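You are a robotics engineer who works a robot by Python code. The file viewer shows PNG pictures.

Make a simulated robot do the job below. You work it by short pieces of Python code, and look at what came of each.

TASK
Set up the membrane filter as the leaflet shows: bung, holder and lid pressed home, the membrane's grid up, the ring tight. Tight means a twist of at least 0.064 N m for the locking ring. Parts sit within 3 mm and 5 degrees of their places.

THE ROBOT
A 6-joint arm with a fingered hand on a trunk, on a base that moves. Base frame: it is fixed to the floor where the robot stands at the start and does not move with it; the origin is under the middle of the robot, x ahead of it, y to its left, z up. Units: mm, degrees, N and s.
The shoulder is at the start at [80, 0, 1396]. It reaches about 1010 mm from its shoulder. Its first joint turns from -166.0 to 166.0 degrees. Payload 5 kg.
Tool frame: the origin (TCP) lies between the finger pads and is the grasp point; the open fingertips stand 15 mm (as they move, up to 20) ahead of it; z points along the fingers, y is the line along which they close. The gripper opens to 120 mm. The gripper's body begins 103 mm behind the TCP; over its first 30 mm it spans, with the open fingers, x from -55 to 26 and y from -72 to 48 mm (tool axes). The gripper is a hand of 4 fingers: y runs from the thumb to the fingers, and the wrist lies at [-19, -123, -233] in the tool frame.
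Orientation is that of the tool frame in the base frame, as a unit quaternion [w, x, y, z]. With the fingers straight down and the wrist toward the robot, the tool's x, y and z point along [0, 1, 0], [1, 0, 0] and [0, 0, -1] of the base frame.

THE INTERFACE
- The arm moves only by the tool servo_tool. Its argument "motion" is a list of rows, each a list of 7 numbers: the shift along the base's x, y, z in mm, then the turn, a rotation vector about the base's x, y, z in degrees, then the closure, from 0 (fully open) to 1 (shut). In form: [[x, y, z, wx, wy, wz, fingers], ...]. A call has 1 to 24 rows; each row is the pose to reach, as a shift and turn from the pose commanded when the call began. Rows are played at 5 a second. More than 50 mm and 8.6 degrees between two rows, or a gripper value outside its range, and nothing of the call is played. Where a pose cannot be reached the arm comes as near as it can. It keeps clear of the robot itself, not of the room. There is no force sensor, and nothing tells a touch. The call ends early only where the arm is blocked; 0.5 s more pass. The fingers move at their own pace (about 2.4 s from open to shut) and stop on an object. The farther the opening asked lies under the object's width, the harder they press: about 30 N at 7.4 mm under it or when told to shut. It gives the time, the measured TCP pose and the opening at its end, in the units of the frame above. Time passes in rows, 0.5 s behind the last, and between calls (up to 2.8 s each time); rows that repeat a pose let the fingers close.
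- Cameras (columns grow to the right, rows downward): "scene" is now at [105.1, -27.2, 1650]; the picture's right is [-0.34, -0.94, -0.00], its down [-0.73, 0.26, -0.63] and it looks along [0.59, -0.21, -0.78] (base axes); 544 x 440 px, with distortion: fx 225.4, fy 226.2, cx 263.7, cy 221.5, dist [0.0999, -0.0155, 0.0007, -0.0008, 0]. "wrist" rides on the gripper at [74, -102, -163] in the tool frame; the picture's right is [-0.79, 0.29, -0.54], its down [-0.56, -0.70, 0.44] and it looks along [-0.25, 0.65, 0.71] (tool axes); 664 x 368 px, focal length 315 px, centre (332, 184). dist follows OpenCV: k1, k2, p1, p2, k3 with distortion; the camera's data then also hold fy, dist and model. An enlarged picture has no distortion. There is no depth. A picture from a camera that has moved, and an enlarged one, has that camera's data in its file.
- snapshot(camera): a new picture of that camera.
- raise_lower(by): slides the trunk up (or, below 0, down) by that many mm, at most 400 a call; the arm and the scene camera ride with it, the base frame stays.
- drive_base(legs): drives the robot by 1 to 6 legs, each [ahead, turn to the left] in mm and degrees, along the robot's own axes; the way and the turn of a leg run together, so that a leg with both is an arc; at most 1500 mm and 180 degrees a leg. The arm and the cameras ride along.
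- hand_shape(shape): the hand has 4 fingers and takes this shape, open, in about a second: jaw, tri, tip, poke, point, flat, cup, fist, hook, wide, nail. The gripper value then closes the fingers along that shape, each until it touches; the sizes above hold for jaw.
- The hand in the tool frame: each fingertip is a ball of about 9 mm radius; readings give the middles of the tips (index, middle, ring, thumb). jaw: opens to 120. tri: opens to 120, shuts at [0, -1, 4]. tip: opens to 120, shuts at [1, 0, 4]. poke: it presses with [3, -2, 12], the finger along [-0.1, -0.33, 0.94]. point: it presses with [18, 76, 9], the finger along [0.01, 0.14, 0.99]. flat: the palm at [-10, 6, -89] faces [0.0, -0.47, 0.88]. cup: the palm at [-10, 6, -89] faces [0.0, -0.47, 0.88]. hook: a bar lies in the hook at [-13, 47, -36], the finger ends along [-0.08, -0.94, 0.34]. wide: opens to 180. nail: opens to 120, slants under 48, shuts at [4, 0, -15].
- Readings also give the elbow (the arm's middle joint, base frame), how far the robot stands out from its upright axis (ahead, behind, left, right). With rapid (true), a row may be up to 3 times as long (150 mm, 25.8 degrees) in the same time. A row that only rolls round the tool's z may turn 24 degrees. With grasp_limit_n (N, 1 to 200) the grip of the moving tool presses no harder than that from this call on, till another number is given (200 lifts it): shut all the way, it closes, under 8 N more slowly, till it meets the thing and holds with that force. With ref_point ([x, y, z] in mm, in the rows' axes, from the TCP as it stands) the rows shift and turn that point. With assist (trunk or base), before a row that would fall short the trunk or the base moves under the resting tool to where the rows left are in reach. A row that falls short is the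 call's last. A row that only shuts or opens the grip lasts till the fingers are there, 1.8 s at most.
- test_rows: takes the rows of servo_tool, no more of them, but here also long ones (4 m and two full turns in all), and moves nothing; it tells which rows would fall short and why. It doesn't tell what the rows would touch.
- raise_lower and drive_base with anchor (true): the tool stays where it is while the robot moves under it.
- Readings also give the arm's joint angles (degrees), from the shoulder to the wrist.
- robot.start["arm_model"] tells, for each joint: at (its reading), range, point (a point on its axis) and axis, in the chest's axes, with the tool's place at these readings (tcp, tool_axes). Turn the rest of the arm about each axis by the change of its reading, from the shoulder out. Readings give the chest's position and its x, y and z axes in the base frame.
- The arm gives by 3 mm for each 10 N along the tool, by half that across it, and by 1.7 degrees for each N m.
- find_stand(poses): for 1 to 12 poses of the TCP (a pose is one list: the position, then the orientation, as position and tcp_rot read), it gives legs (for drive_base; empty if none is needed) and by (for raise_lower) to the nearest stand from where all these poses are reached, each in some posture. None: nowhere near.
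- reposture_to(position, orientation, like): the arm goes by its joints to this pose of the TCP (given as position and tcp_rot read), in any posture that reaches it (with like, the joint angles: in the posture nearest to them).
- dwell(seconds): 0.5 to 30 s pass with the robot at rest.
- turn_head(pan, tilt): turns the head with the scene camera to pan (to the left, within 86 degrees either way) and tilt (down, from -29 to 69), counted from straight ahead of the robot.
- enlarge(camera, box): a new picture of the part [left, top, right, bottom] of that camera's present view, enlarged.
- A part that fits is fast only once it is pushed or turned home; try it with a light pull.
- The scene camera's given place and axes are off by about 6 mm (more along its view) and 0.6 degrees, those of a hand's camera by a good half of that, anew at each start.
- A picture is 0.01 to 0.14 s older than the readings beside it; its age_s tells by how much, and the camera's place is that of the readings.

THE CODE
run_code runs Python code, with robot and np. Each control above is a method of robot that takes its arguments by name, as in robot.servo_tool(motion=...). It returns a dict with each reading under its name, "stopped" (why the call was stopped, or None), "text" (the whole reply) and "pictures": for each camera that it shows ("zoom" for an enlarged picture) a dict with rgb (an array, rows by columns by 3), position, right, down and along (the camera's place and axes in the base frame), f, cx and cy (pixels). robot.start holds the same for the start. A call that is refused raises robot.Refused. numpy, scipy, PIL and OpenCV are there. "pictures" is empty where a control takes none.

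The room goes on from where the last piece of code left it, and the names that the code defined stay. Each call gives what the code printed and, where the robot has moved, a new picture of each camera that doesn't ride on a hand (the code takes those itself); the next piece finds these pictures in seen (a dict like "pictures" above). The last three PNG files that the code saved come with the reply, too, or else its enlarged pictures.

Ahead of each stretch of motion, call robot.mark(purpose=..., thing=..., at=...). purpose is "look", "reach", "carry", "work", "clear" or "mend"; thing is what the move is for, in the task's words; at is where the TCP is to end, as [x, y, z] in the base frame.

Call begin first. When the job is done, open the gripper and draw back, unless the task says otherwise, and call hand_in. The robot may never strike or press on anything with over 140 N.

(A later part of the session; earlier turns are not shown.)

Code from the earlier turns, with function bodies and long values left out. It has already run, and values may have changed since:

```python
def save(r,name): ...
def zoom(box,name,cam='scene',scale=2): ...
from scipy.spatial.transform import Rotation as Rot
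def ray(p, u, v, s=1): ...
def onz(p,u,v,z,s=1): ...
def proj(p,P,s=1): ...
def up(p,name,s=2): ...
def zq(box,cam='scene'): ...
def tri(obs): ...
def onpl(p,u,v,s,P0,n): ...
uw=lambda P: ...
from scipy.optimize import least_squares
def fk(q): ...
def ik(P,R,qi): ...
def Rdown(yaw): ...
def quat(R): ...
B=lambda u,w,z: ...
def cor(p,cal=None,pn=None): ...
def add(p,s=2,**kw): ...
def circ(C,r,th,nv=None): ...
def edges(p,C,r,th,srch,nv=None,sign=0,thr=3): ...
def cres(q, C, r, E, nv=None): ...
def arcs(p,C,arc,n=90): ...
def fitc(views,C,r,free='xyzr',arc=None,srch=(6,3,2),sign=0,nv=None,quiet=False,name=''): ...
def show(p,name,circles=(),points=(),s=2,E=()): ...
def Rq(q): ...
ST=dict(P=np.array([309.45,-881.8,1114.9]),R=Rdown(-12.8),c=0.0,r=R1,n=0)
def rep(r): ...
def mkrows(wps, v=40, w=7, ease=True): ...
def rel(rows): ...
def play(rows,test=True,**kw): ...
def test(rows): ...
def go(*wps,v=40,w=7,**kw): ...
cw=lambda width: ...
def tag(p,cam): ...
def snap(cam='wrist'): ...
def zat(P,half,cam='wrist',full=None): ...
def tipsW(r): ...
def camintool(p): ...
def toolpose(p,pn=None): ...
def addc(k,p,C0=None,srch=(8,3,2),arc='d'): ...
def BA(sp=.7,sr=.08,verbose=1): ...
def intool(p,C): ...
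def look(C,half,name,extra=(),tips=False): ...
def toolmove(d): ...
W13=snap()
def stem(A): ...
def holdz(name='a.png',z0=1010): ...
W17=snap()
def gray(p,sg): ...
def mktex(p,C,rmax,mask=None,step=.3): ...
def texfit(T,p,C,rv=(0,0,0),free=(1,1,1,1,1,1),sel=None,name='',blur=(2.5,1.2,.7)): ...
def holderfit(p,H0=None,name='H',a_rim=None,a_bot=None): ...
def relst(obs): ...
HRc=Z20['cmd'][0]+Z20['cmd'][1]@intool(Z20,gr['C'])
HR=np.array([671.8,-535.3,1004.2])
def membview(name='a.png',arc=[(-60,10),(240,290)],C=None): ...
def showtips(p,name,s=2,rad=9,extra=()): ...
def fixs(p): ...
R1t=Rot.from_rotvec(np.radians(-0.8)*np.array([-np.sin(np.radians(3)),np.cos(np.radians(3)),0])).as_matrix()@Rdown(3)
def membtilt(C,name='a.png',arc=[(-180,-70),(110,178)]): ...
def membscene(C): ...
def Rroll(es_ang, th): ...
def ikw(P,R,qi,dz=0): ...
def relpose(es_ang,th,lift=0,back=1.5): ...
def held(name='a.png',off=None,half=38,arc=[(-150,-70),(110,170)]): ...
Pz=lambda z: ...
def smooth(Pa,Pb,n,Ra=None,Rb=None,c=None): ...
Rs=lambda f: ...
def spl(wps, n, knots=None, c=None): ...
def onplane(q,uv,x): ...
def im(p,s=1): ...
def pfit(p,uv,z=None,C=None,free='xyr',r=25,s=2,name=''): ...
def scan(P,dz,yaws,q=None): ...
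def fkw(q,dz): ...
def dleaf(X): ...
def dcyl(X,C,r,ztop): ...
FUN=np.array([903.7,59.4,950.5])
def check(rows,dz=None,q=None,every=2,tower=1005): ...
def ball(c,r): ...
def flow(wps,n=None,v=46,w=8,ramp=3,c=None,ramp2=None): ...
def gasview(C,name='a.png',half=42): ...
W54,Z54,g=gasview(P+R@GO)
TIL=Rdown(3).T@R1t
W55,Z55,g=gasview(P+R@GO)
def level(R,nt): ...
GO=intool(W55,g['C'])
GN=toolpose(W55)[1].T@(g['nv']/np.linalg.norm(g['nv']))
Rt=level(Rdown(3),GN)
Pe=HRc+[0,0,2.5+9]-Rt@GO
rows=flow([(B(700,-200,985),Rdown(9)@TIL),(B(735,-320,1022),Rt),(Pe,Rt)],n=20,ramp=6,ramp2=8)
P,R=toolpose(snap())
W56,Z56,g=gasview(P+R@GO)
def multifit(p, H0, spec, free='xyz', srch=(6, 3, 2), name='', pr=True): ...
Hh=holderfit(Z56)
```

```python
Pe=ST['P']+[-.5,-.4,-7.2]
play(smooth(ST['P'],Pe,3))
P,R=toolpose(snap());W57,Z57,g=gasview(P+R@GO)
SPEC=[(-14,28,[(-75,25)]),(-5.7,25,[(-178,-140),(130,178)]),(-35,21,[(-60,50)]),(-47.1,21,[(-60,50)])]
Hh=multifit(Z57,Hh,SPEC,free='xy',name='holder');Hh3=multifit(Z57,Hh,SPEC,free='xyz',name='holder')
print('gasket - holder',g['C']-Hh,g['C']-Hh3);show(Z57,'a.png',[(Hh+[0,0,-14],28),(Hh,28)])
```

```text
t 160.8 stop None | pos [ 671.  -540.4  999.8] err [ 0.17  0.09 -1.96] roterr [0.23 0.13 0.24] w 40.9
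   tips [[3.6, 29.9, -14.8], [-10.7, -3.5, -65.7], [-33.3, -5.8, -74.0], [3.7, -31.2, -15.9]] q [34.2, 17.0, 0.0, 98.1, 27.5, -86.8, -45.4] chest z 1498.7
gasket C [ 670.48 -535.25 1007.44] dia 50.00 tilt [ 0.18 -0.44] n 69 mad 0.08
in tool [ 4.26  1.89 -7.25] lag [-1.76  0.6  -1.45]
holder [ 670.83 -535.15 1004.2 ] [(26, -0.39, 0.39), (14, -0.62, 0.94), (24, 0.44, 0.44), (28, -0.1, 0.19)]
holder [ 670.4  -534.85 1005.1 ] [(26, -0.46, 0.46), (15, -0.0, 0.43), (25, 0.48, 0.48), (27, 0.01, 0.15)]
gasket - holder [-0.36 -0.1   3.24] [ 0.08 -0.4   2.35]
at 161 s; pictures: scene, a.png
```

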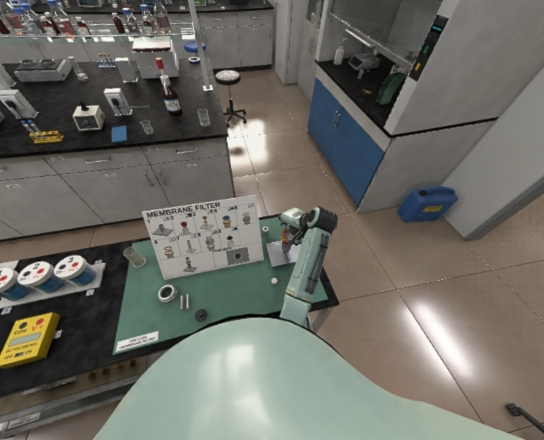

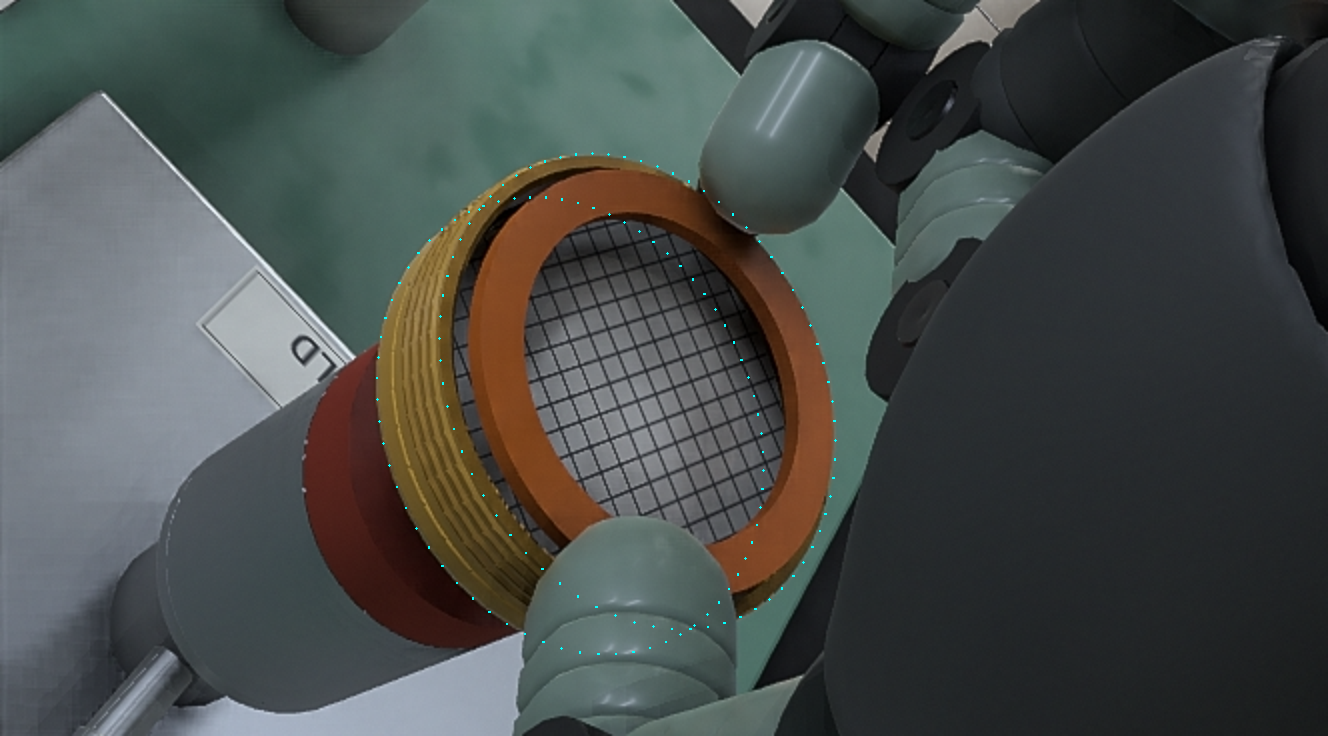

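```python
robot.mark(purpose='clear',thing='gasket',at=[float(x) for x in ST['P']+[0,0,15]])
play([(ST['P'],ST['R'],cw(47)),(ST['P'],ST['R'],cw(47))])
w=snap();z=zat(Hh,42,full=w);g=fitc(z,Hh-[0,0,3.3],19.5,free='xyzt',srch=(6,3,2),name='gasket inner');show(z,'a.png',[g]);print(g['C']-Hh)
```

```text
t 162.2 stop None | pos [ 670.9 -540.4 1000.2] err [ 0.07  0.09 -1.56] roterr [0.15 0.21 0.24] w 48.3
   tips [[1.3, 33.3, -14.6], [-11.9, -4.0, -56.1], [-33.2, -9.1, -65.6], [2.6, -33.7, -15.9]] q [34.2, 17.0, 0.0, 98.2, 27.5, -86.9, -45.3] chest z 1498.7
gasket inner C [ 671.13 -535.36  999.19] dia 39.00 tilt [0.51 0.22] n 79 mad 0.08
[ 0.3  -0.2  -5.01]
at 162 s; pictures: scene, a.png
```

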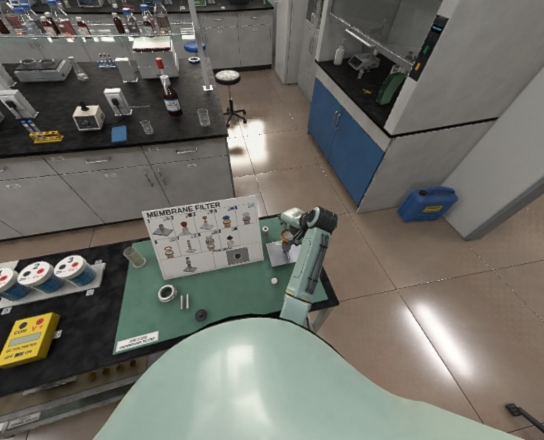

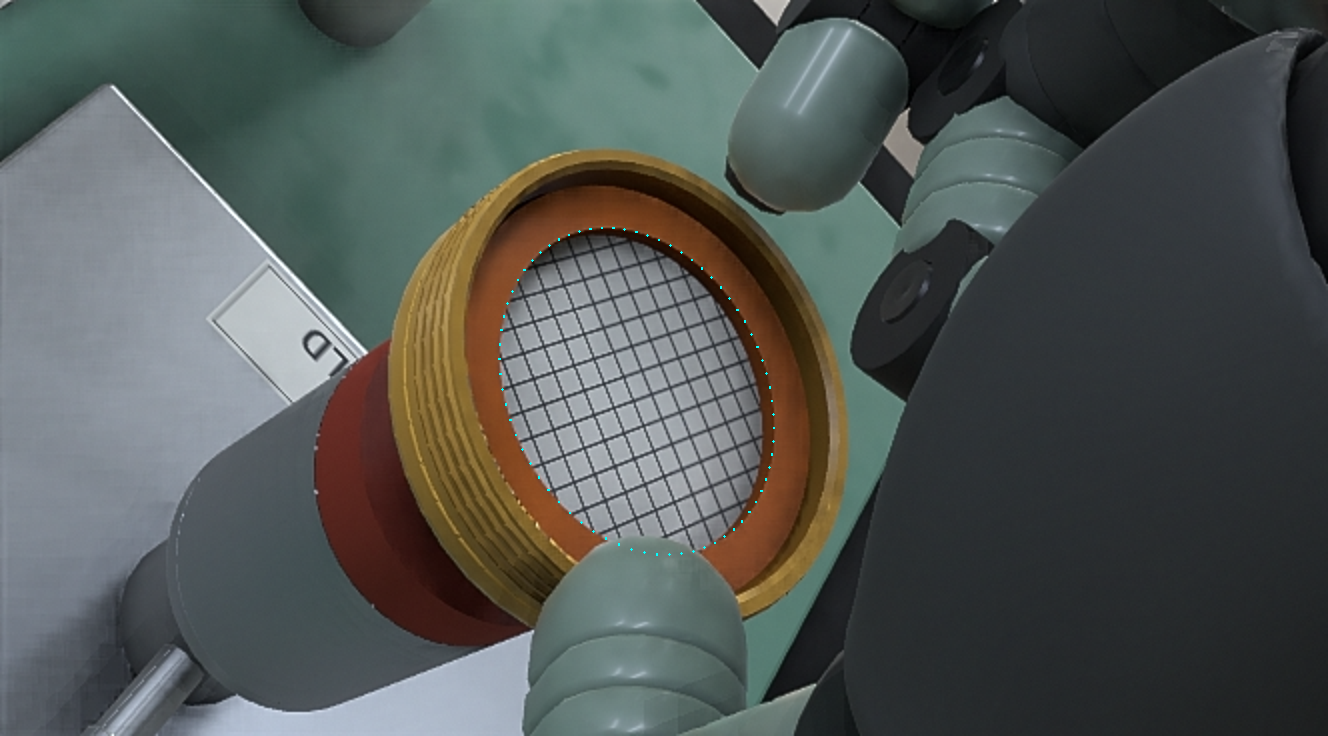

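```python
print(W17['rd']['fingertips'],W17['rd']['width'],W13['rd']['fingertips'],W13['rd']['width'])
R3=Rdown(3)
Pfun=FUN-R3@np.array([0,1.5,0]);Pfun[2]=988
rows=flow([(ST['P']+[-4,3,22],R3),(B(730,-300,1045),R3),(B(705,-50,1030),R3),(B(722,170,1015),R3),(B(790,243,1000),R3),(Pfun,R3)],v=49,ramp=2.5,ramp2=3);print(len(rows));check(rows,every=2)
```

```text
[[12.1, 31.3, 4.5], [-10.6, 30.4, 3.8], [-32.6, -6.2, -73.1], [0.2, -32.3, 3.3]] 45.5 [[11.1, 33.1, 4.9], [-11.7, 33.3, 4.2], [-32.8, -4.3, -76.0], [0.2, -36.1, 4.2]] 49.2
19
0 [ 669. -540. 1011.] [ 34  18   0  98  27 -89 -44] e0 step 10 1.5 leaf 87 fun 594 tower 6 low 144
2 [ 654. -480. 1043.] [ 30  14   0 111  26 -96 -37] e0 step 48 0.0 leaf 71 fun 550 tower 35 low 176
4 [ 654. -384. 1043.] [ 20   7   0 121  21 -96 -28] e0 step 48 0.0 leaf 74 fun 464 tower 108 low 177
6 [ 665. -289. 1037.] [  5   2   0 125  13 -92 -17] e0 step 48 0.0 leaf 79 fun 376 tower 188 low 171
8 [ 679. -195. 1030.] [-10   1   0 125   3 -89  -4] e0 step 48 0.0 leaf 80 fun 289 tower 277 low 164
10 [ 698. -101. 1025.] [-25   4   0 120  -6 -88   8] e0 step 48 0.0 leaf 79 fun 209 tower 368 low 158
12 [ 727.  -10. 1018.] [-36  11   0 110 -12 -86  17] e0 step 48 0.0 leaf 67 fun 138 tower 456 low 152
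14 [ 788.   61. 1006.] [-41  22   0  92 -15 -80  23] e0 step 48 0.0 leaf 69 fun 70 tower 527 low 140
16 [872.  69. 992.] [-38  33   0  71 -14 -70  23] e0 step 40 0.0 leaf 63 fun 32 tower 544 low 126
18 [902.  59. 988.] [-36  37   0  64 -13 -66  22] e0 step 8 0.0 leaf 52 fun 33 tower 540 low 122
at 162 s; pictures: none, as the robot has not moved
```

```python
robot.mark(purpose='reach',thing='funnel',at=[float(Pfun[0]),float(Pfun[1]),930.])
play(rows,grasp_limit_n=9)
r=robot.hand_shape(shape='tri');ST['c']=0;rep(r)
W58=snap();Z58=zat(FUN-[0,0,40],70,full=W58)
gt=fitc(Z58,FUN,22,free='xy',srch=(12,5,2),name='top');gf=fitc(Z58,np.r_[gt['C'][:2],861.4],25,free='xy',arc=[(-100,100)],srch=(5,3,2),name='flange')
show(Z58,'a.png',[gt,gf]);im(W58,2).save('b.png')
```

```text
t 166.6 stop None | pos [902.8  60.2 986.9] err [ 0.6   0.88 -1.1 ] roterr [-0.16 -0.   -0.  ] w 48.3
   tips [[1.3, 33.3, -14.6], [-11.9, -4.0, -56.1], [-33.6, -8.9, -66.5], [2.6, -33.7, -15.9]] q [-35.8, 37.0, 0.0, 63.4, -13.2, -65.7, 21.7] chest z 1498.7
t 167.5 stop None | pos [903.   60.  986.4] err [ 0.8   0.68 -1.6 ] roterr [-0.16 -0.   -0.  ] w 108.1
   tips [[10.1, 65.7, 5.5], [-12.2, 59.5, 4.2], [-33.6, -8.9, -66.5], [1.3, -68.1, 3.2]] q [-35.8, 37.0, 0.0, 63.3, -13.2, -65.6, 21.7] chest z 1498.7
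top C [903.86  58.93 950.5 ] dia 44.00 tilt  n 88 mad 0.53
flange C [903.65  59.18 861.4 ] dia 50.00 tilt  n 44 mad 0.22
at 168 s; pictures: scene, a.png, b.png
```

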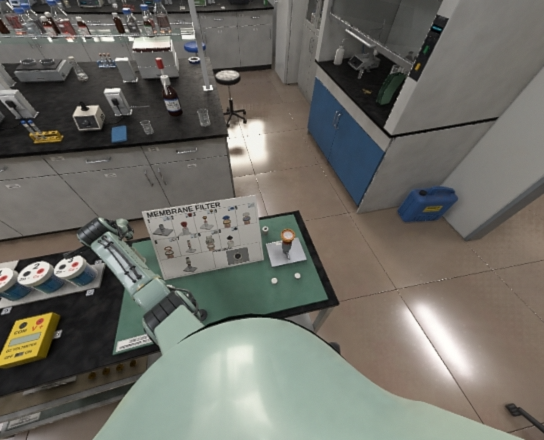

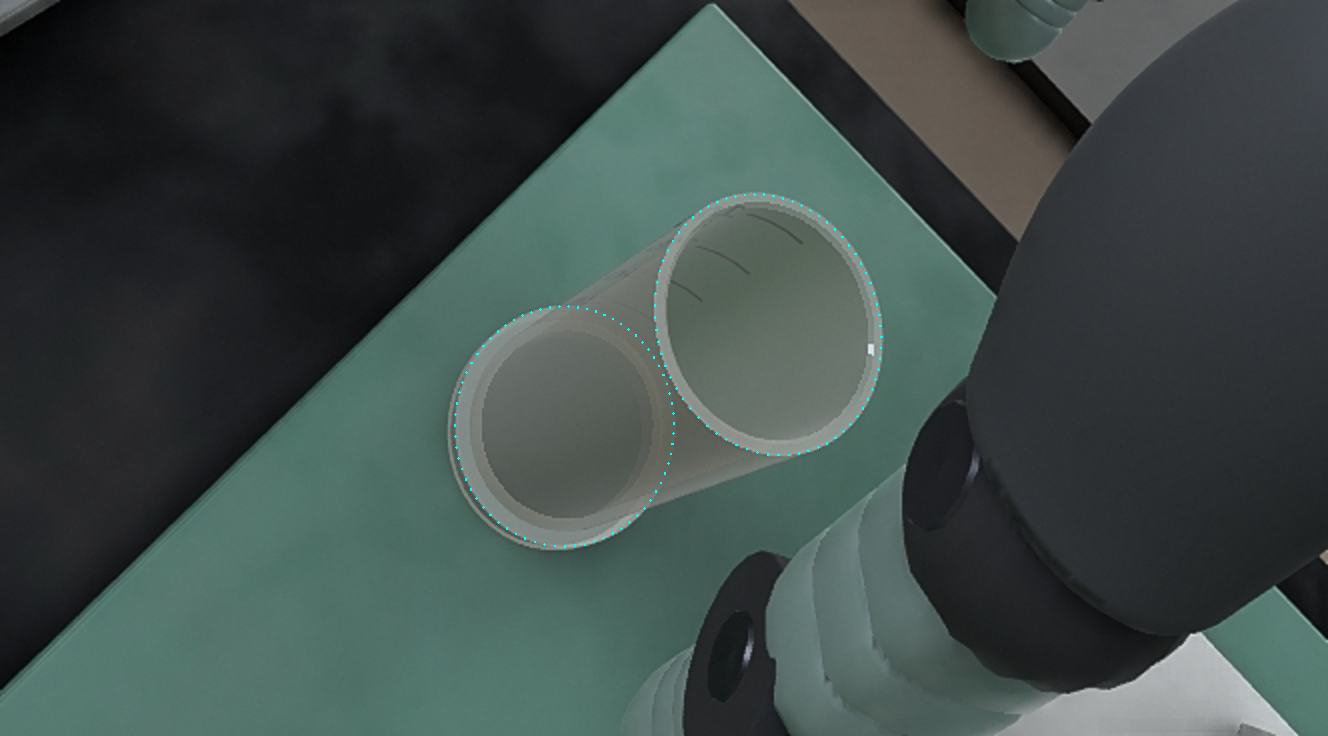

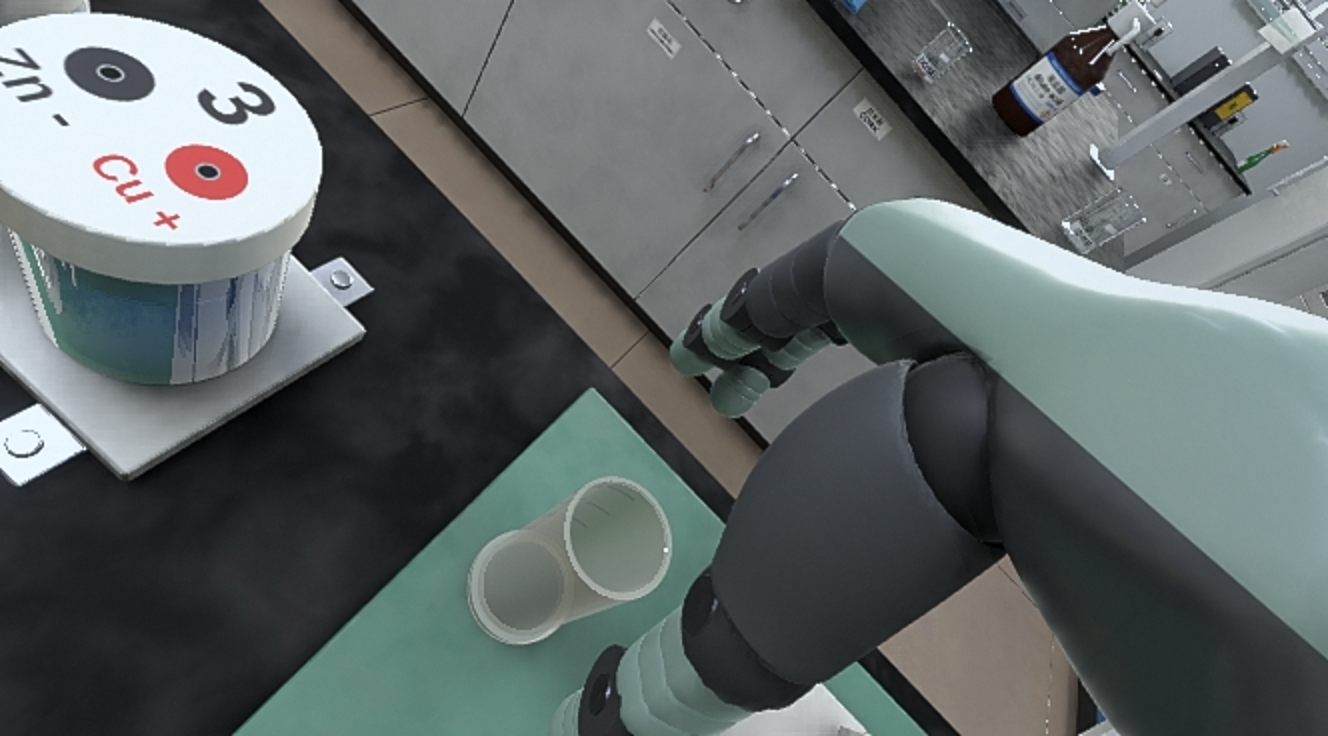

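```python
P,R=toolpose(W58);gt=fitc(Z58,gt['C'],22,free='xyz',srch=(3,2),name='top');print(P-ST['P'],intool(W58,gt['C']))
Fc=np.r_[(gt['C'][:2]+gf['C'][:2])/2,950.5]-(P-ST['P'])*[1,1,0]
Pe=Fc-R3@np.array([0,1.5,0]);Pe[2]=930;print(Pe)
rows=smooth(ST['P'],Pe,7);rows=[(p_,R_,cw(x)) for (p_,R_,_),x in zip(rows,(100,88,76,66,58,52,50))]
play(rows)
def funview(Cf,name='a.png',half=65,top=True):
    w=snap();z=zat(Cf+[0,0,35],half,full=w)
    gf=fitc(z,Cf,25,free='xyz',arc=[(-110,110)],srch=(6,3,2),name='flange top');out=[gf]
    print('   flange in tool',intool(w,gf['C']),'lag',toolpose(w)[0]-ST['P']);show(z,name,out);return w,z,gf
W59,Z59,gf=funview(gf['C'])
print(intool(W59,np.r_[gf['C'][:2],926]))
```

```text
top C [902.99  59.73 952.47] dia 44.00 tilt  n 90 mad 0.06
[ 0.53  0.7  -1.34] [-0.17  0.15 34.19]
[901.29  58.67 930.  ]
t 169.6 stop None | pos [901.3  59.1 928.2] err [ 0.01  0.43 -1.8 ] roterr [-0.16 -0.   -0.  ] w 51.3
   tips [[11.8, 33.5, 5.6], [-12.4, 33.8, 3.6], [-33.6, -8.9, -66.5], [-0.2, -36.1, 4.6]] q [-35.8, 36.8, 0.0, 53.9, -14.5, -56.2, 24.3] chest z 1498.7
flange top C [902.62  58.65 864.41] dia 50.00 tilt  n 48 mad 0.15
   flange in tool [ 0.68  2.23 64.3 ] lag [-0.85 -0.51 -1.29]
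[0.38 2.2  2.71]
at 170 s; pictures: scene, a.png
```

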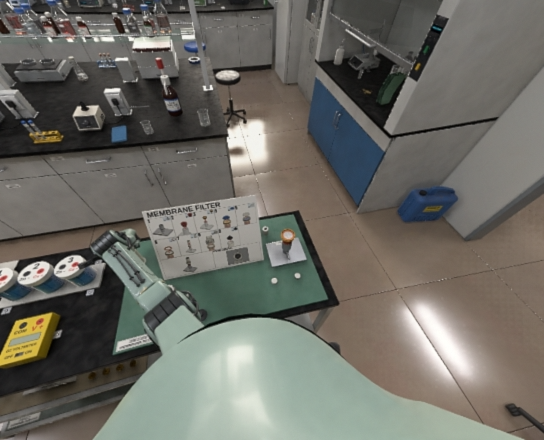

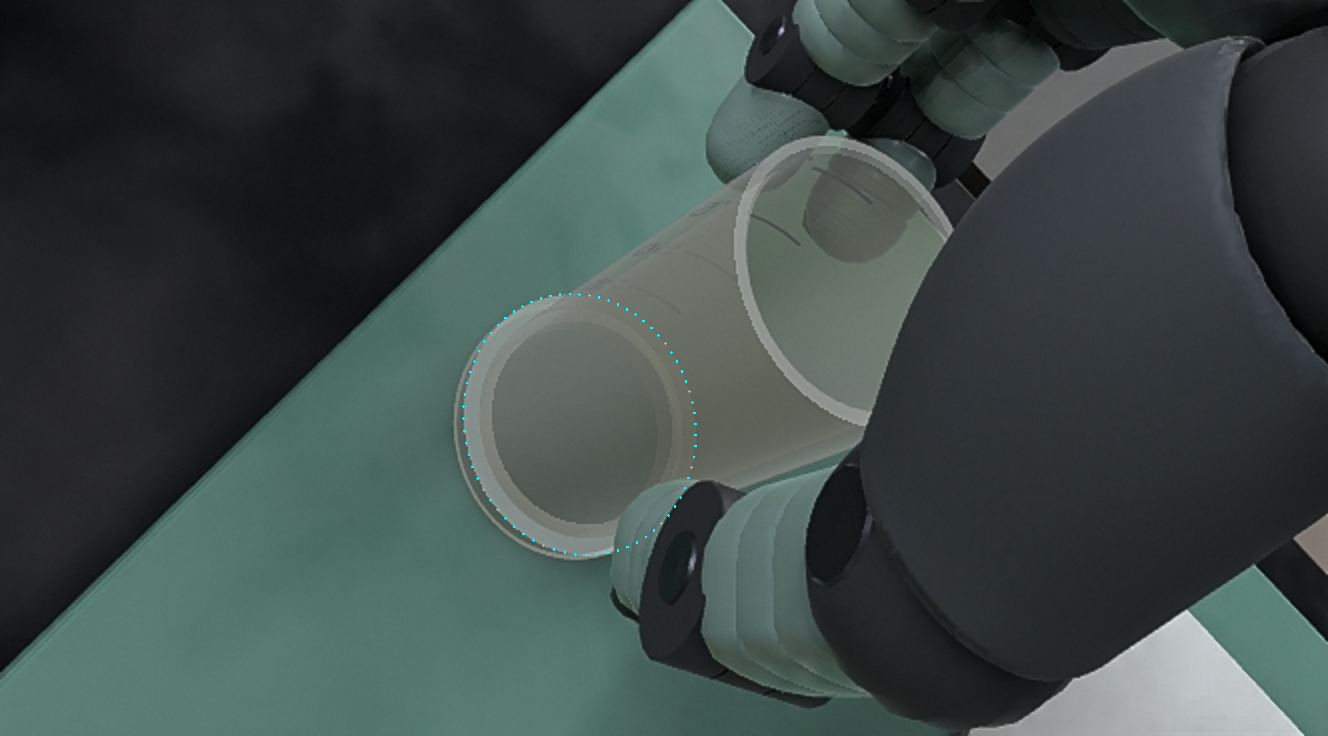

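```python
Pe=toolmove([0.3,1.0,0])
play([(Pe,R3,cw(44)),(Pe,R3,cw(37)),(Pe,R3,cw(37))],grasp_limit_n=9)
robot.mark(purpose='carry',thing='funnel',at=[671.,-536.,1072.])
play(smooth(Pe,Pe+[0,0,20],3))
def funfit(w,Cf,Ct,name='a.png',half=65,z=None):
    z=z or zat((Cf+Ct)/2,half,full=w);q=cor(z);x=np.r_[Cf,((Ct-Cf)/89)[:2]]
    def geo(x):
        n=np.r_[x[3:],np.sqrt(1-x[3]**2-x[4]**2)];return [(x[:3],25,[(-110,110)]),(x[:3]+89*n,22,[(-105,5)]),(x[:3]+89*n,19.5,[(-40,5)])][:2],n
    for sr in(12,5,3,2):
        cs,n=geo(x);Es=[edges(z,C,r,arcs(z,C,a),sr if i else min(sr,5),n) for i,(C,r,a) in enumerate(cs)]
        def f(x):
            cs,n=geo(x);return np.concatenate([cres(q,C,r,E,n) for (C,r,a),E in zip(cs,Es)])
        s=least_squares(f,x,loss='cauchy',f_scale=.5,x_scale=[1,1,1,.01,.01]);x=s.x
    cs,n=geo(x);P,R=toolpose(w);print('flange',x[:3],'tilt',np.degrees(x[3:]),'mad %.2f'%np.median(abs(s.fun)),[len(E) for E in Es],'| tool',intool(w,x[:3]),intool(w,cs[1][0]),'lag',P-ST['P'])
    show(z,name,[(C,r,n) for C,r,a in cs]);return x[:3],n,z
W60=snap();P,R=toolpose(W60)
Cf,nf,Z60=funfit(W60,P+R@np.array([0,1.2,64.3]),P+R@np.array([0,1.2,64.3-89]))
```

```text
t 171.5 stop None | pos [901.1  58.  927.4] err [-1.17 -1.03 -2.6 ] roterr [-0.24 -0.09 -0.  ] w 38.3
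   tips [[12.3, 27.4, 4.2], [-10.2, 27.4, 5.0], [-32.4, -7.3, -73.5], [-0.2, -27.7, 2.9]] q [-35.9, 36.9, 0.0, 53.6, -14.6, -56.1, 24.5] chest z 1498.7
t 172.6 stop None | pos [903.   59.2 949. ] err [ 0.73  0.17 -1.  ] roterr [-0.16 -0.   -0.  ] w 37.8
   tips [[10.6, 27.5, 5.0], [-11.0, 29.4, 5.6], [-33.1, -7.1, -72.6], [0.7, -29.4, 3.1]] q [-35.8, 36.7, 0.0, 57.3, -14.0, -59.6, 23.4] chest z 1498.6
code123:8: RuntimeWarning: invalid value encountered in sqrt
  n=np.r_[x[3:],np.sqrt(1-x[3]**2-x[4]**2)];return [(x[:3],25,[(-110,110)]),(x[:3]+89*n,22,[(-105,5)]),(x[:3]+89*n,19.5,[(-40,5)])][:2],n
flange [903.21  59.71 884.56] tilt [0.79 0.86] mad 0.11 [49, 28] | tool [-1.07  1.13 64.62] [ -0.18   2.46 -24.37] lag [-0.29  1.97 -0.83]
at 173 s; pictures: scene, a.png
```

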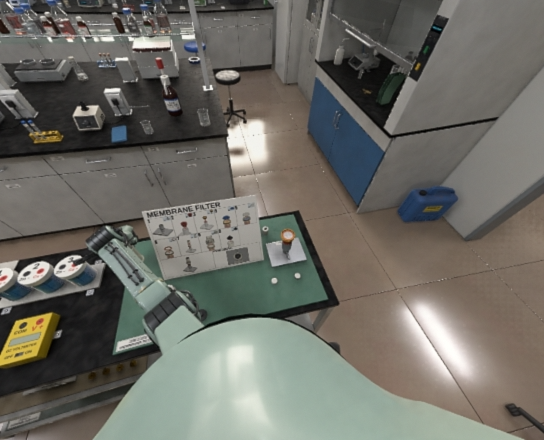

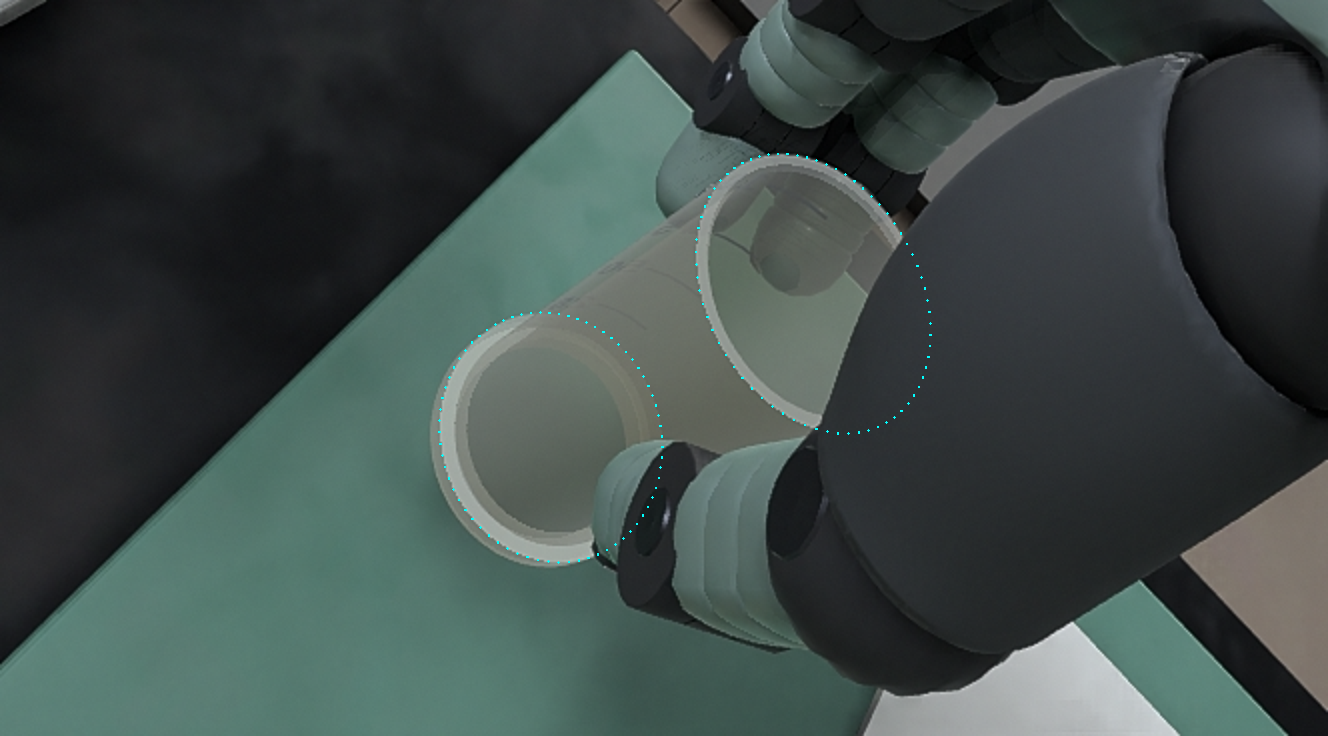

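```python
FO=intool(W60,Cf);FN=toolpose(W60)[1].T@nf
Rt=level(R3,FN);Pe=HRc+[-.8,.3,5+10]-Rt@FO;print(Pe)
rows=flow([(B(795,243,985),R3),(B(722,165,1020),R3),(B(700,-50,1060),R3),(B(730,-300,1094),Rt),(Pe,Rt)],n=24,ramp=4,ramp2=6);check(rows,every=4)
print(min(dleaf(np.array([p_+R_@np.array([0,25,70])])).min() for p_,R_,_ in rows))
play(rows)
W61=snap();P,R=toolpose(W61)
Cf,nf,Z61=funfit(W61,P+R@FO,P+R@(FO+89*FN))
```

```text
[ 669.9  -534.96 1084.05]
0 [898.  61. 952.] [-36  36   0  59 -14 -61  23] e0 step 5 0.0 leaf 51 fun 4 tower 532 low 86
4 [795.  62. 998.] [-41  22   0  90 -15 -78  23] e0 step 40 0.0 leaf 64 fun 60 tower 526 low 132
8 [ 706.  -62. 1038.] [-30   8   0 119  -9 -90  12] e0 step 40 0.0 leaf 86 fun 187 tower 409 low 172
12 [ 671. -218. 1064.] [ -6   3   0 129   6 -96  -7] e0 step 40 0.0 leaf 99 fun 323 tower 264 low 197
16 [ 654. -376. 1090.] [  19   10    0  126   21 -103  -24] e0 step 40 0.2 leaf 98 fun 469 tower 141 low 223
20 [ 662. -506. 1089.] [  33   20    0  110   28 -102  -35] e0 step 24 0.0 leaf 94 fun 582 tower 75 low 222
23 [ 670. -535. 1084.] [  34   23    0  104   29 -100  -38] e0 step 3 0.0 leaf 101 fun 604 tower 69 low 217
60.74074679671511
t 177.9 stop None | pos [ 670.7 -533.9 1082. ] err [ 0.8   1.06 -2.05] roterr [0.13 0.12 0.  ] w 35.4
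   tips [[10.6, 27.5, 5.0], [-11.3, 28.0, 5.4], [-33.0, -6.9, -67.0], [0.4, -29.6, 4.5]] q [34.2, 22.8, 0.0, 104.5, 28.8, -99.9, -37.7] chest z 1498.7
flange [ 672.17 -534.47 1017.77] tilt [ 0.04 -0.64] mad 0.21 [46, 18] | tool [-1.11  1.45 65.17] [ -1.17   2.67 -23.82] lag [-0.08  0.79 -1.13]
at 178 s; pictures: scene, a.png
```

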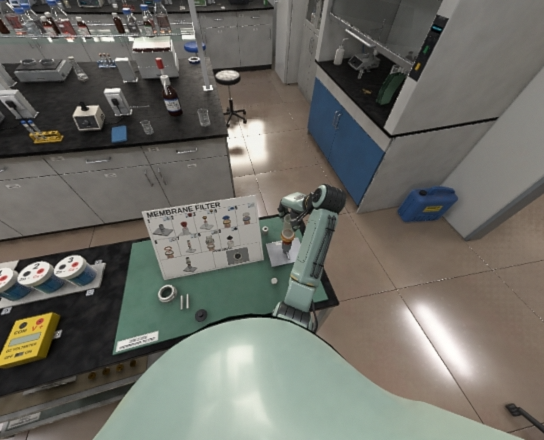

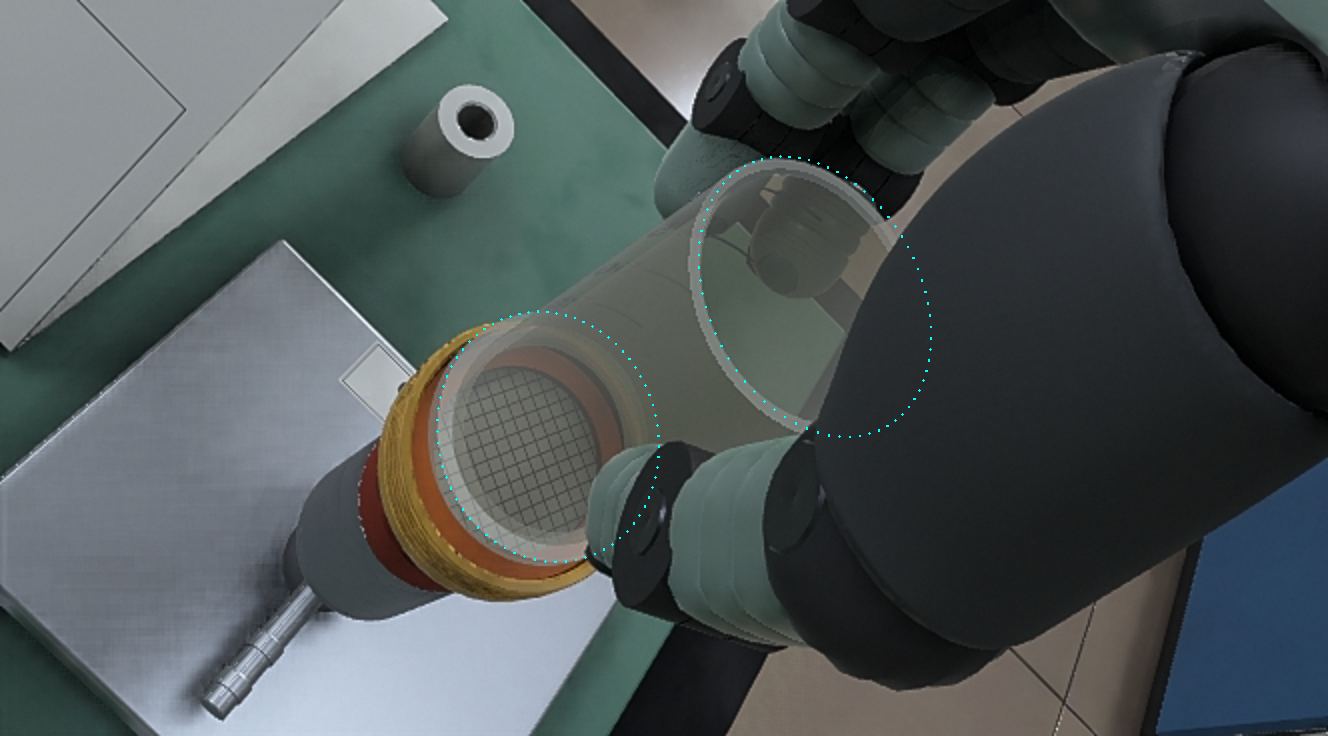

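```python
Zf=zat(HR+[0,0,3],40,full=W61)
gf=fitc(Zf,Cf,25,free='xyz',arc=[(-100,70)],srch=(4,3,2),name='flange top')
gfb=fitc(Zf,gf['C']-[0,0,5],25,free='xy',arc=[(-60,60)],srch=(3,2),name='flange bottom')
SPEC2=[(-14,28,[(-70,70)]),(-4.3,19.5,[(-178,178)]),(-47.1,21,[(-50,50)])]
Hh=multifit(Zf,HR,SPEC2,free='xy',name='holder');Hh3=multifit(Zf,Hh,SPEC2,free='xyz',name='holder')
show(Zf,'a.png',[gf,gfb,(Hh-[0,0,14],28),(Hh-[0,0,4.3],19.5)])
Zs=zat(HR+[0,0,15],45,'scene');show(Zs,'b.png')
print(gf['C']-Hh,gf['C']-Hh3)
```

```text
flange top C [ 672.48 -534.83 1017.01] dia 50.00 tilt  n 41 mad 0.27
flange bottom C [ 672.55 -534.84 1012.01] dia 50.00 tilt  n 31 mad 0.08
holder [ 672.03 -535.85 1004.2 ] [(32, 0.34, 0.37), (68, 0.06, 0.29), (25, 0.15, 0.18)]
holder [ 672.23 -535.95 1003.71] [(35, 0.23, 0.38), (66, -0.08, 0.2), (26, 0.02, 0.24)]
[ 0.45  1.02 12.81] [ 0.25  1.12 13.3 ]
at 178 s; pictures: a.png, b.png
```

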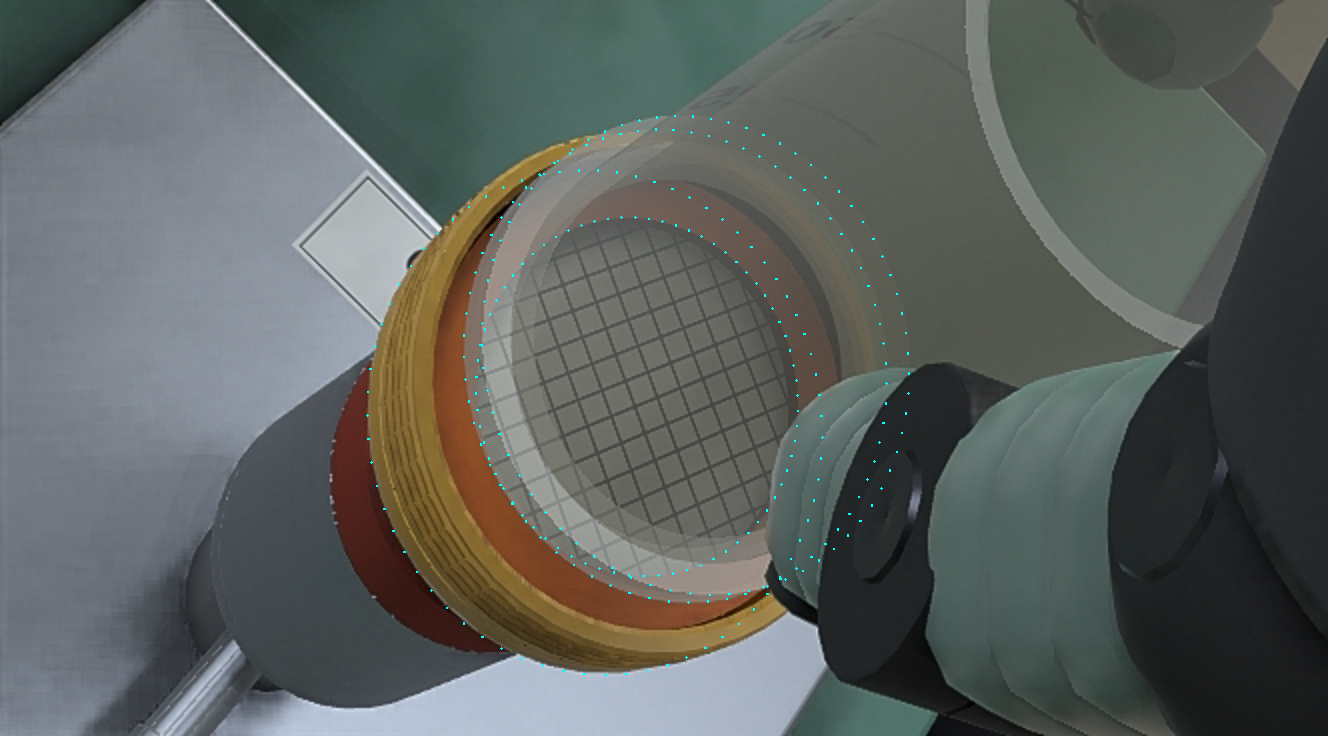

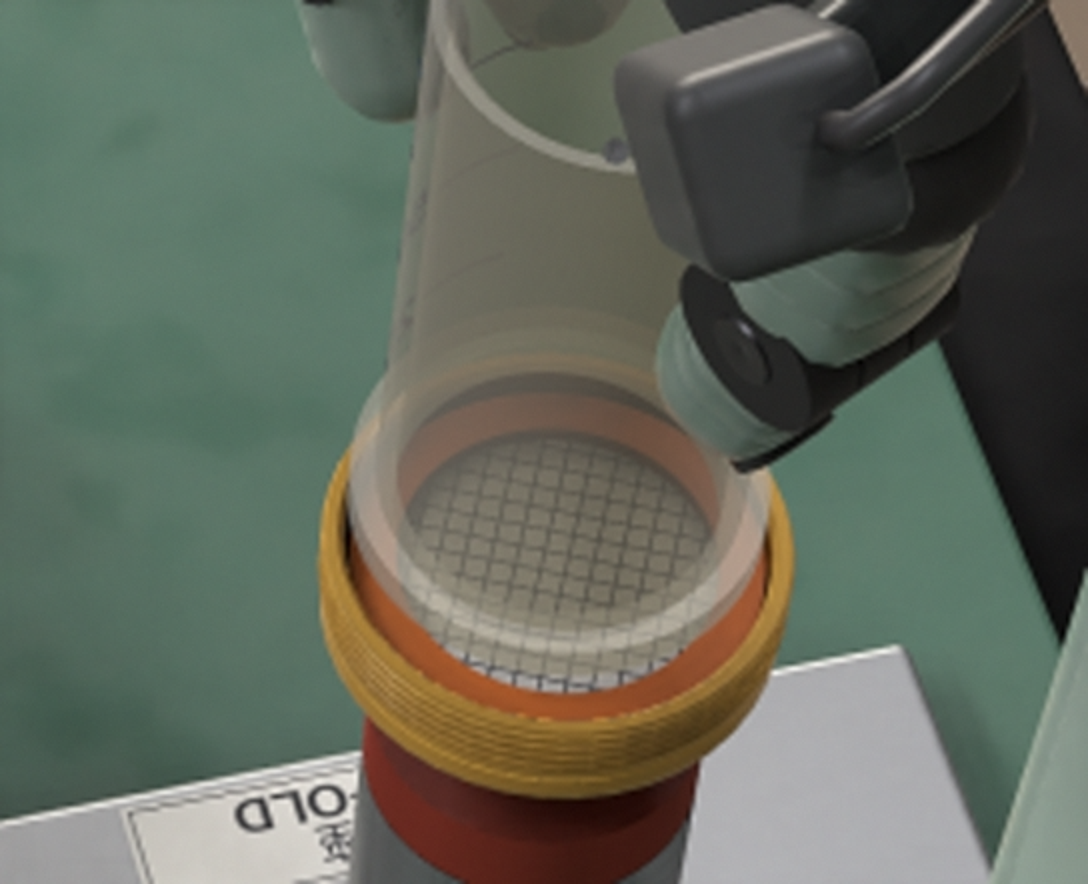

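```python
P0=ST['P'].copy();d=np.array([-.4,-1.0,0])
play([(P0+d*f+[0,0,-h],Rt,ST['c']) for f,h in[(.7,2),(1,5.5),(1,8.5),(1,11),(1,12.8)]])
W62=snap();Zf=zat(HR+[0,0,3],40,full=W62)
gf=fitc(Zf,Hh+[0,0,.7],25,free='xyz',arc=[(-100,70)],srch=(4,3,2),name='flange top')
Hh=multifit(Zf,Hh,SPEC2,free='xy',name='holder');print(gf['C']-Hh,intool(W62,gf['C']),toolpose(W62)[0]-ST['P'])
show(Zf,'a.png',[gf]);Zs=zat(HR+[0,0,15],45,'scene');show(Zs,'b.png')
```

```text
t 179.4 stop None | pos [ 668.5 -535.6 1071.5] err [-1.    0.36  0.25] roterr [-0.04  0.11  0.  ] w 37.8
   tips [[10.6, 27.5, 5.0], [-11.3, 28.0, 5.4], [-33.0, -6.9, -67.0], [0.2, -30.4, 3.1]] q [34.4, 22.0, 0.0, 103.5, 28.8, -98.3, -38.8] chest z 1498.7
flange top C [ 671.23 -535.88 1006.48] dia 50.00 tilt  n 40 mad 0.12
holder [ 671.87 -535.54 1004.2 ] [(33, -0.02, 0.26), (52, 0.63, 0.89), (12, 0.92, 0.92)]
[-0.63 -0.33  2.28] [-0.92  0.92 64.33] [-0.28  0.14 -0.46]
at 179 s; pictures: scene, a.png, b.png
```

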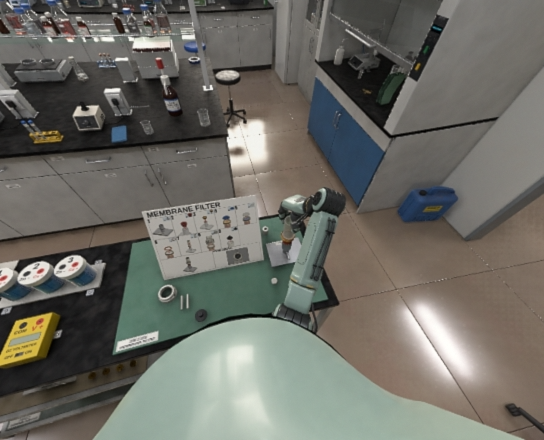

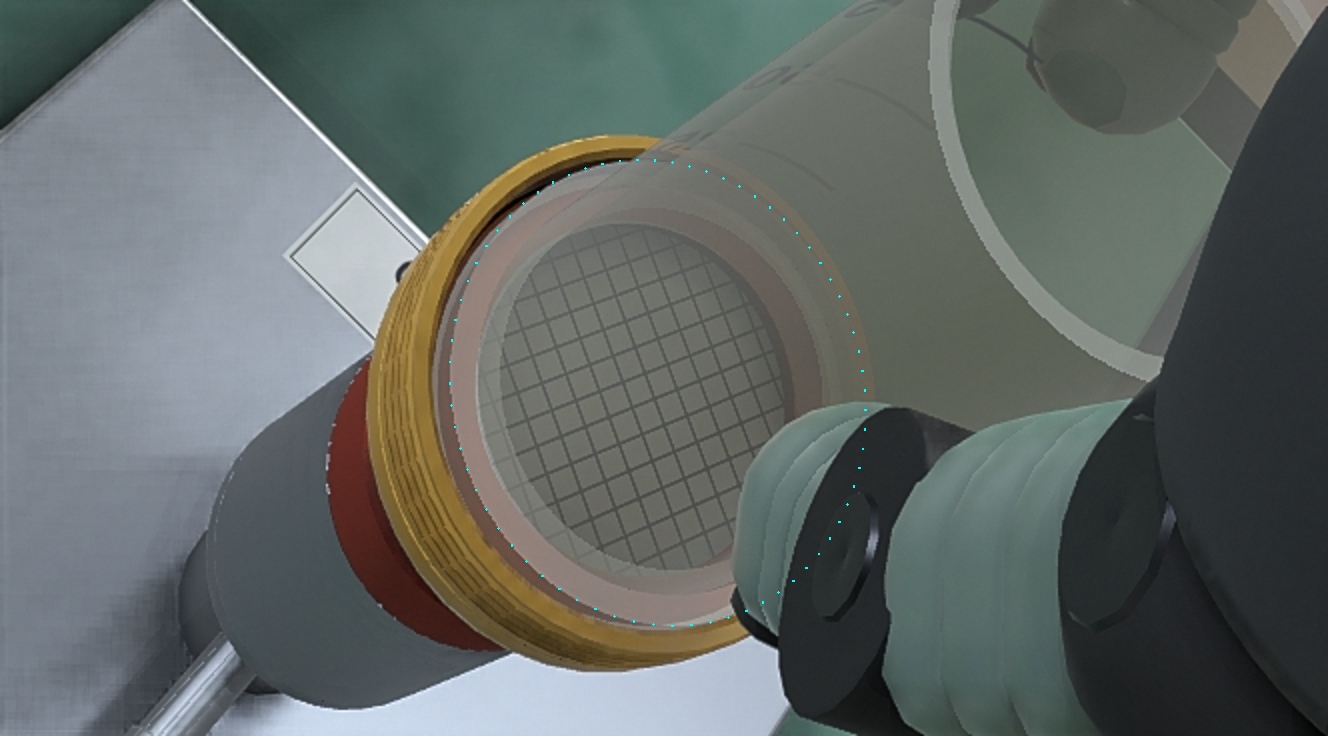

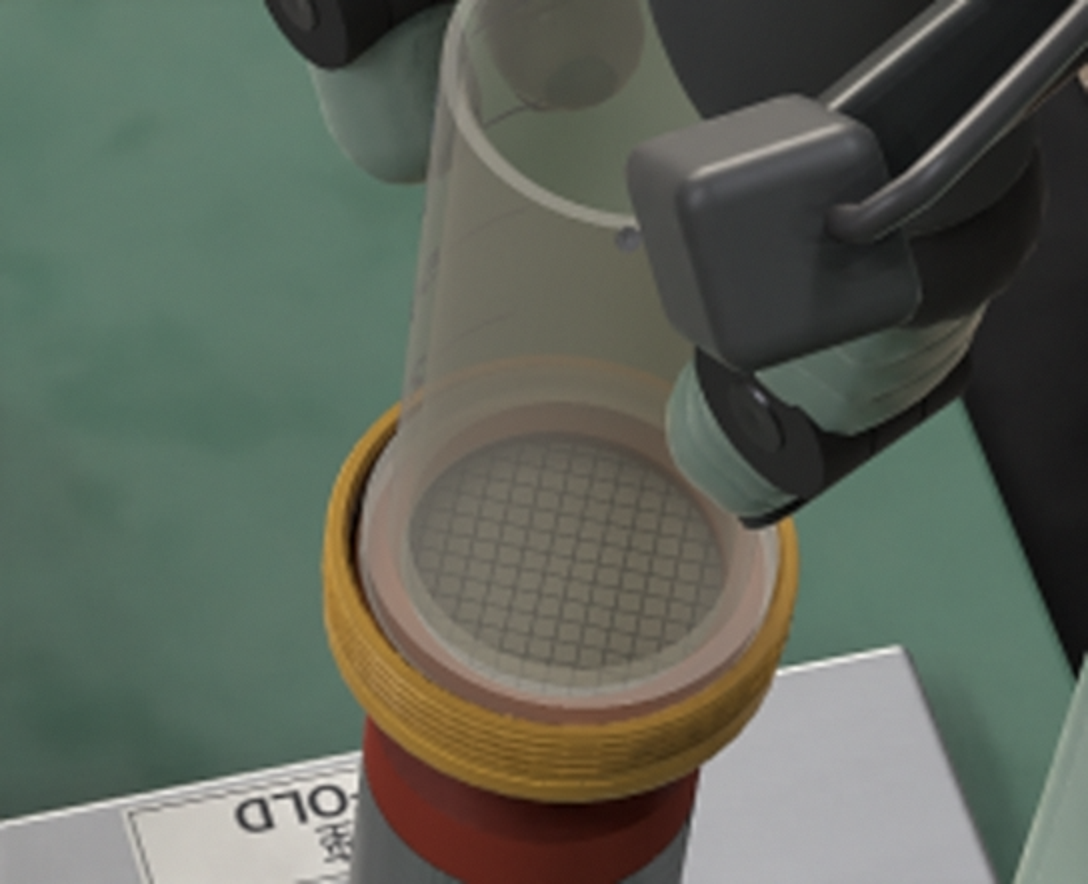

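```python
RING=np.array([707.5,-24.0,882.4])
Pr=RING-R3@np.array([0,1.5,0]);Pr[2]=918
robot.mark(purpose='clear',thing='funnel',at=[float(x) for x in ST['P']+[0,0,50]])
P0=ST['P'].copy()
rows=[(P0,Rt,cw(52)),(P0+[0,0,8],Rt,cw(58)),(P0+[0,0,28],R3,cw(62)),(P0+[0,0,48],R3,cw(66))]
check(rows,every=1,tower=1095)
play(rows)
W63=snap();Z63=zat(HR+[0,0,45],65,full=W63)
gt=fitc(Z63,HR+[0,0,90.5],22,free='xy',srch=(8,3,2),name='top');gt3=fitc(Z63,gt['C'],22,free='xyz',srch=(3,2),name='top')
gf=fitc(Z63,HR+[0,0,1.5],25,free='xy',arc=[(-100,70)],srch=(4,3,2),name='flange top');Hh=multifit(Z63,Hh,SPEC2[:1],free='xy',name='holder')
show(Z63,'a.png',[gt,gf]);Zs=zat(HR+[0,0,35],70,'scene');show(Zs,'b.png');print(toolpose(W63)[0]-ST['P'])
```

```text
0 [ 669. -536. 1071.] [ 34  22   0 103  29 -98 -39] e0 step 0 0.0 leaf 99 fun 603 tower 0 low 204
1 [ 669. -536. 1079.] [ 34  23   0 104  29 -99 -38] e0 step 8 0.0 leaf 101 fun 604 tower 0 low 212
2 [ 669. -536. 1099.] [  34   24    0  105   28 -102  -37] e0 step 20 1.0 leaf 106 fun 609 tower 4 low 233
3 [ 669. -536. 1119.] [  34   26    0  107   28 -105  -35] e0 step 20 0.0 leaf 113 fun 614 tower 16 low 253
t 181.4 stop None | pos [ 668.6 -534.5 1118.4] err [-0.9   1.46 -0.85] roterr [-0.08  0.08  0.08] w 64.7
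   tips [[12.1, 42.1, 4.8], [-10.2, 42.4, 5.2], [-34.0, -8.0, -66.5], [-0.1, -41.5, 3.6]] q [33.8, 25.7, 0.0, 107.1, 28.2, -104.9, -35.4] chest z 1498.6
top C [ 670.89 -537.12 1094.7 ] dia 44.00 tilt  n 90 mad 0.08
top C [ 670.87 -537.1  1094.75] dia 44.00 tilt  n 90 mad 0.07
flange top C [ 671.04 -536.78 1005.7 ] dia 50.00 tilt  n 38 mad 0.13
holder [ 671.51 -536.37 1004.2 ] [(35, 0.03, 0.28)]
[-0.79  0.05 -1.66]
at 181 s; pictures: scene, a.png, b.png
```

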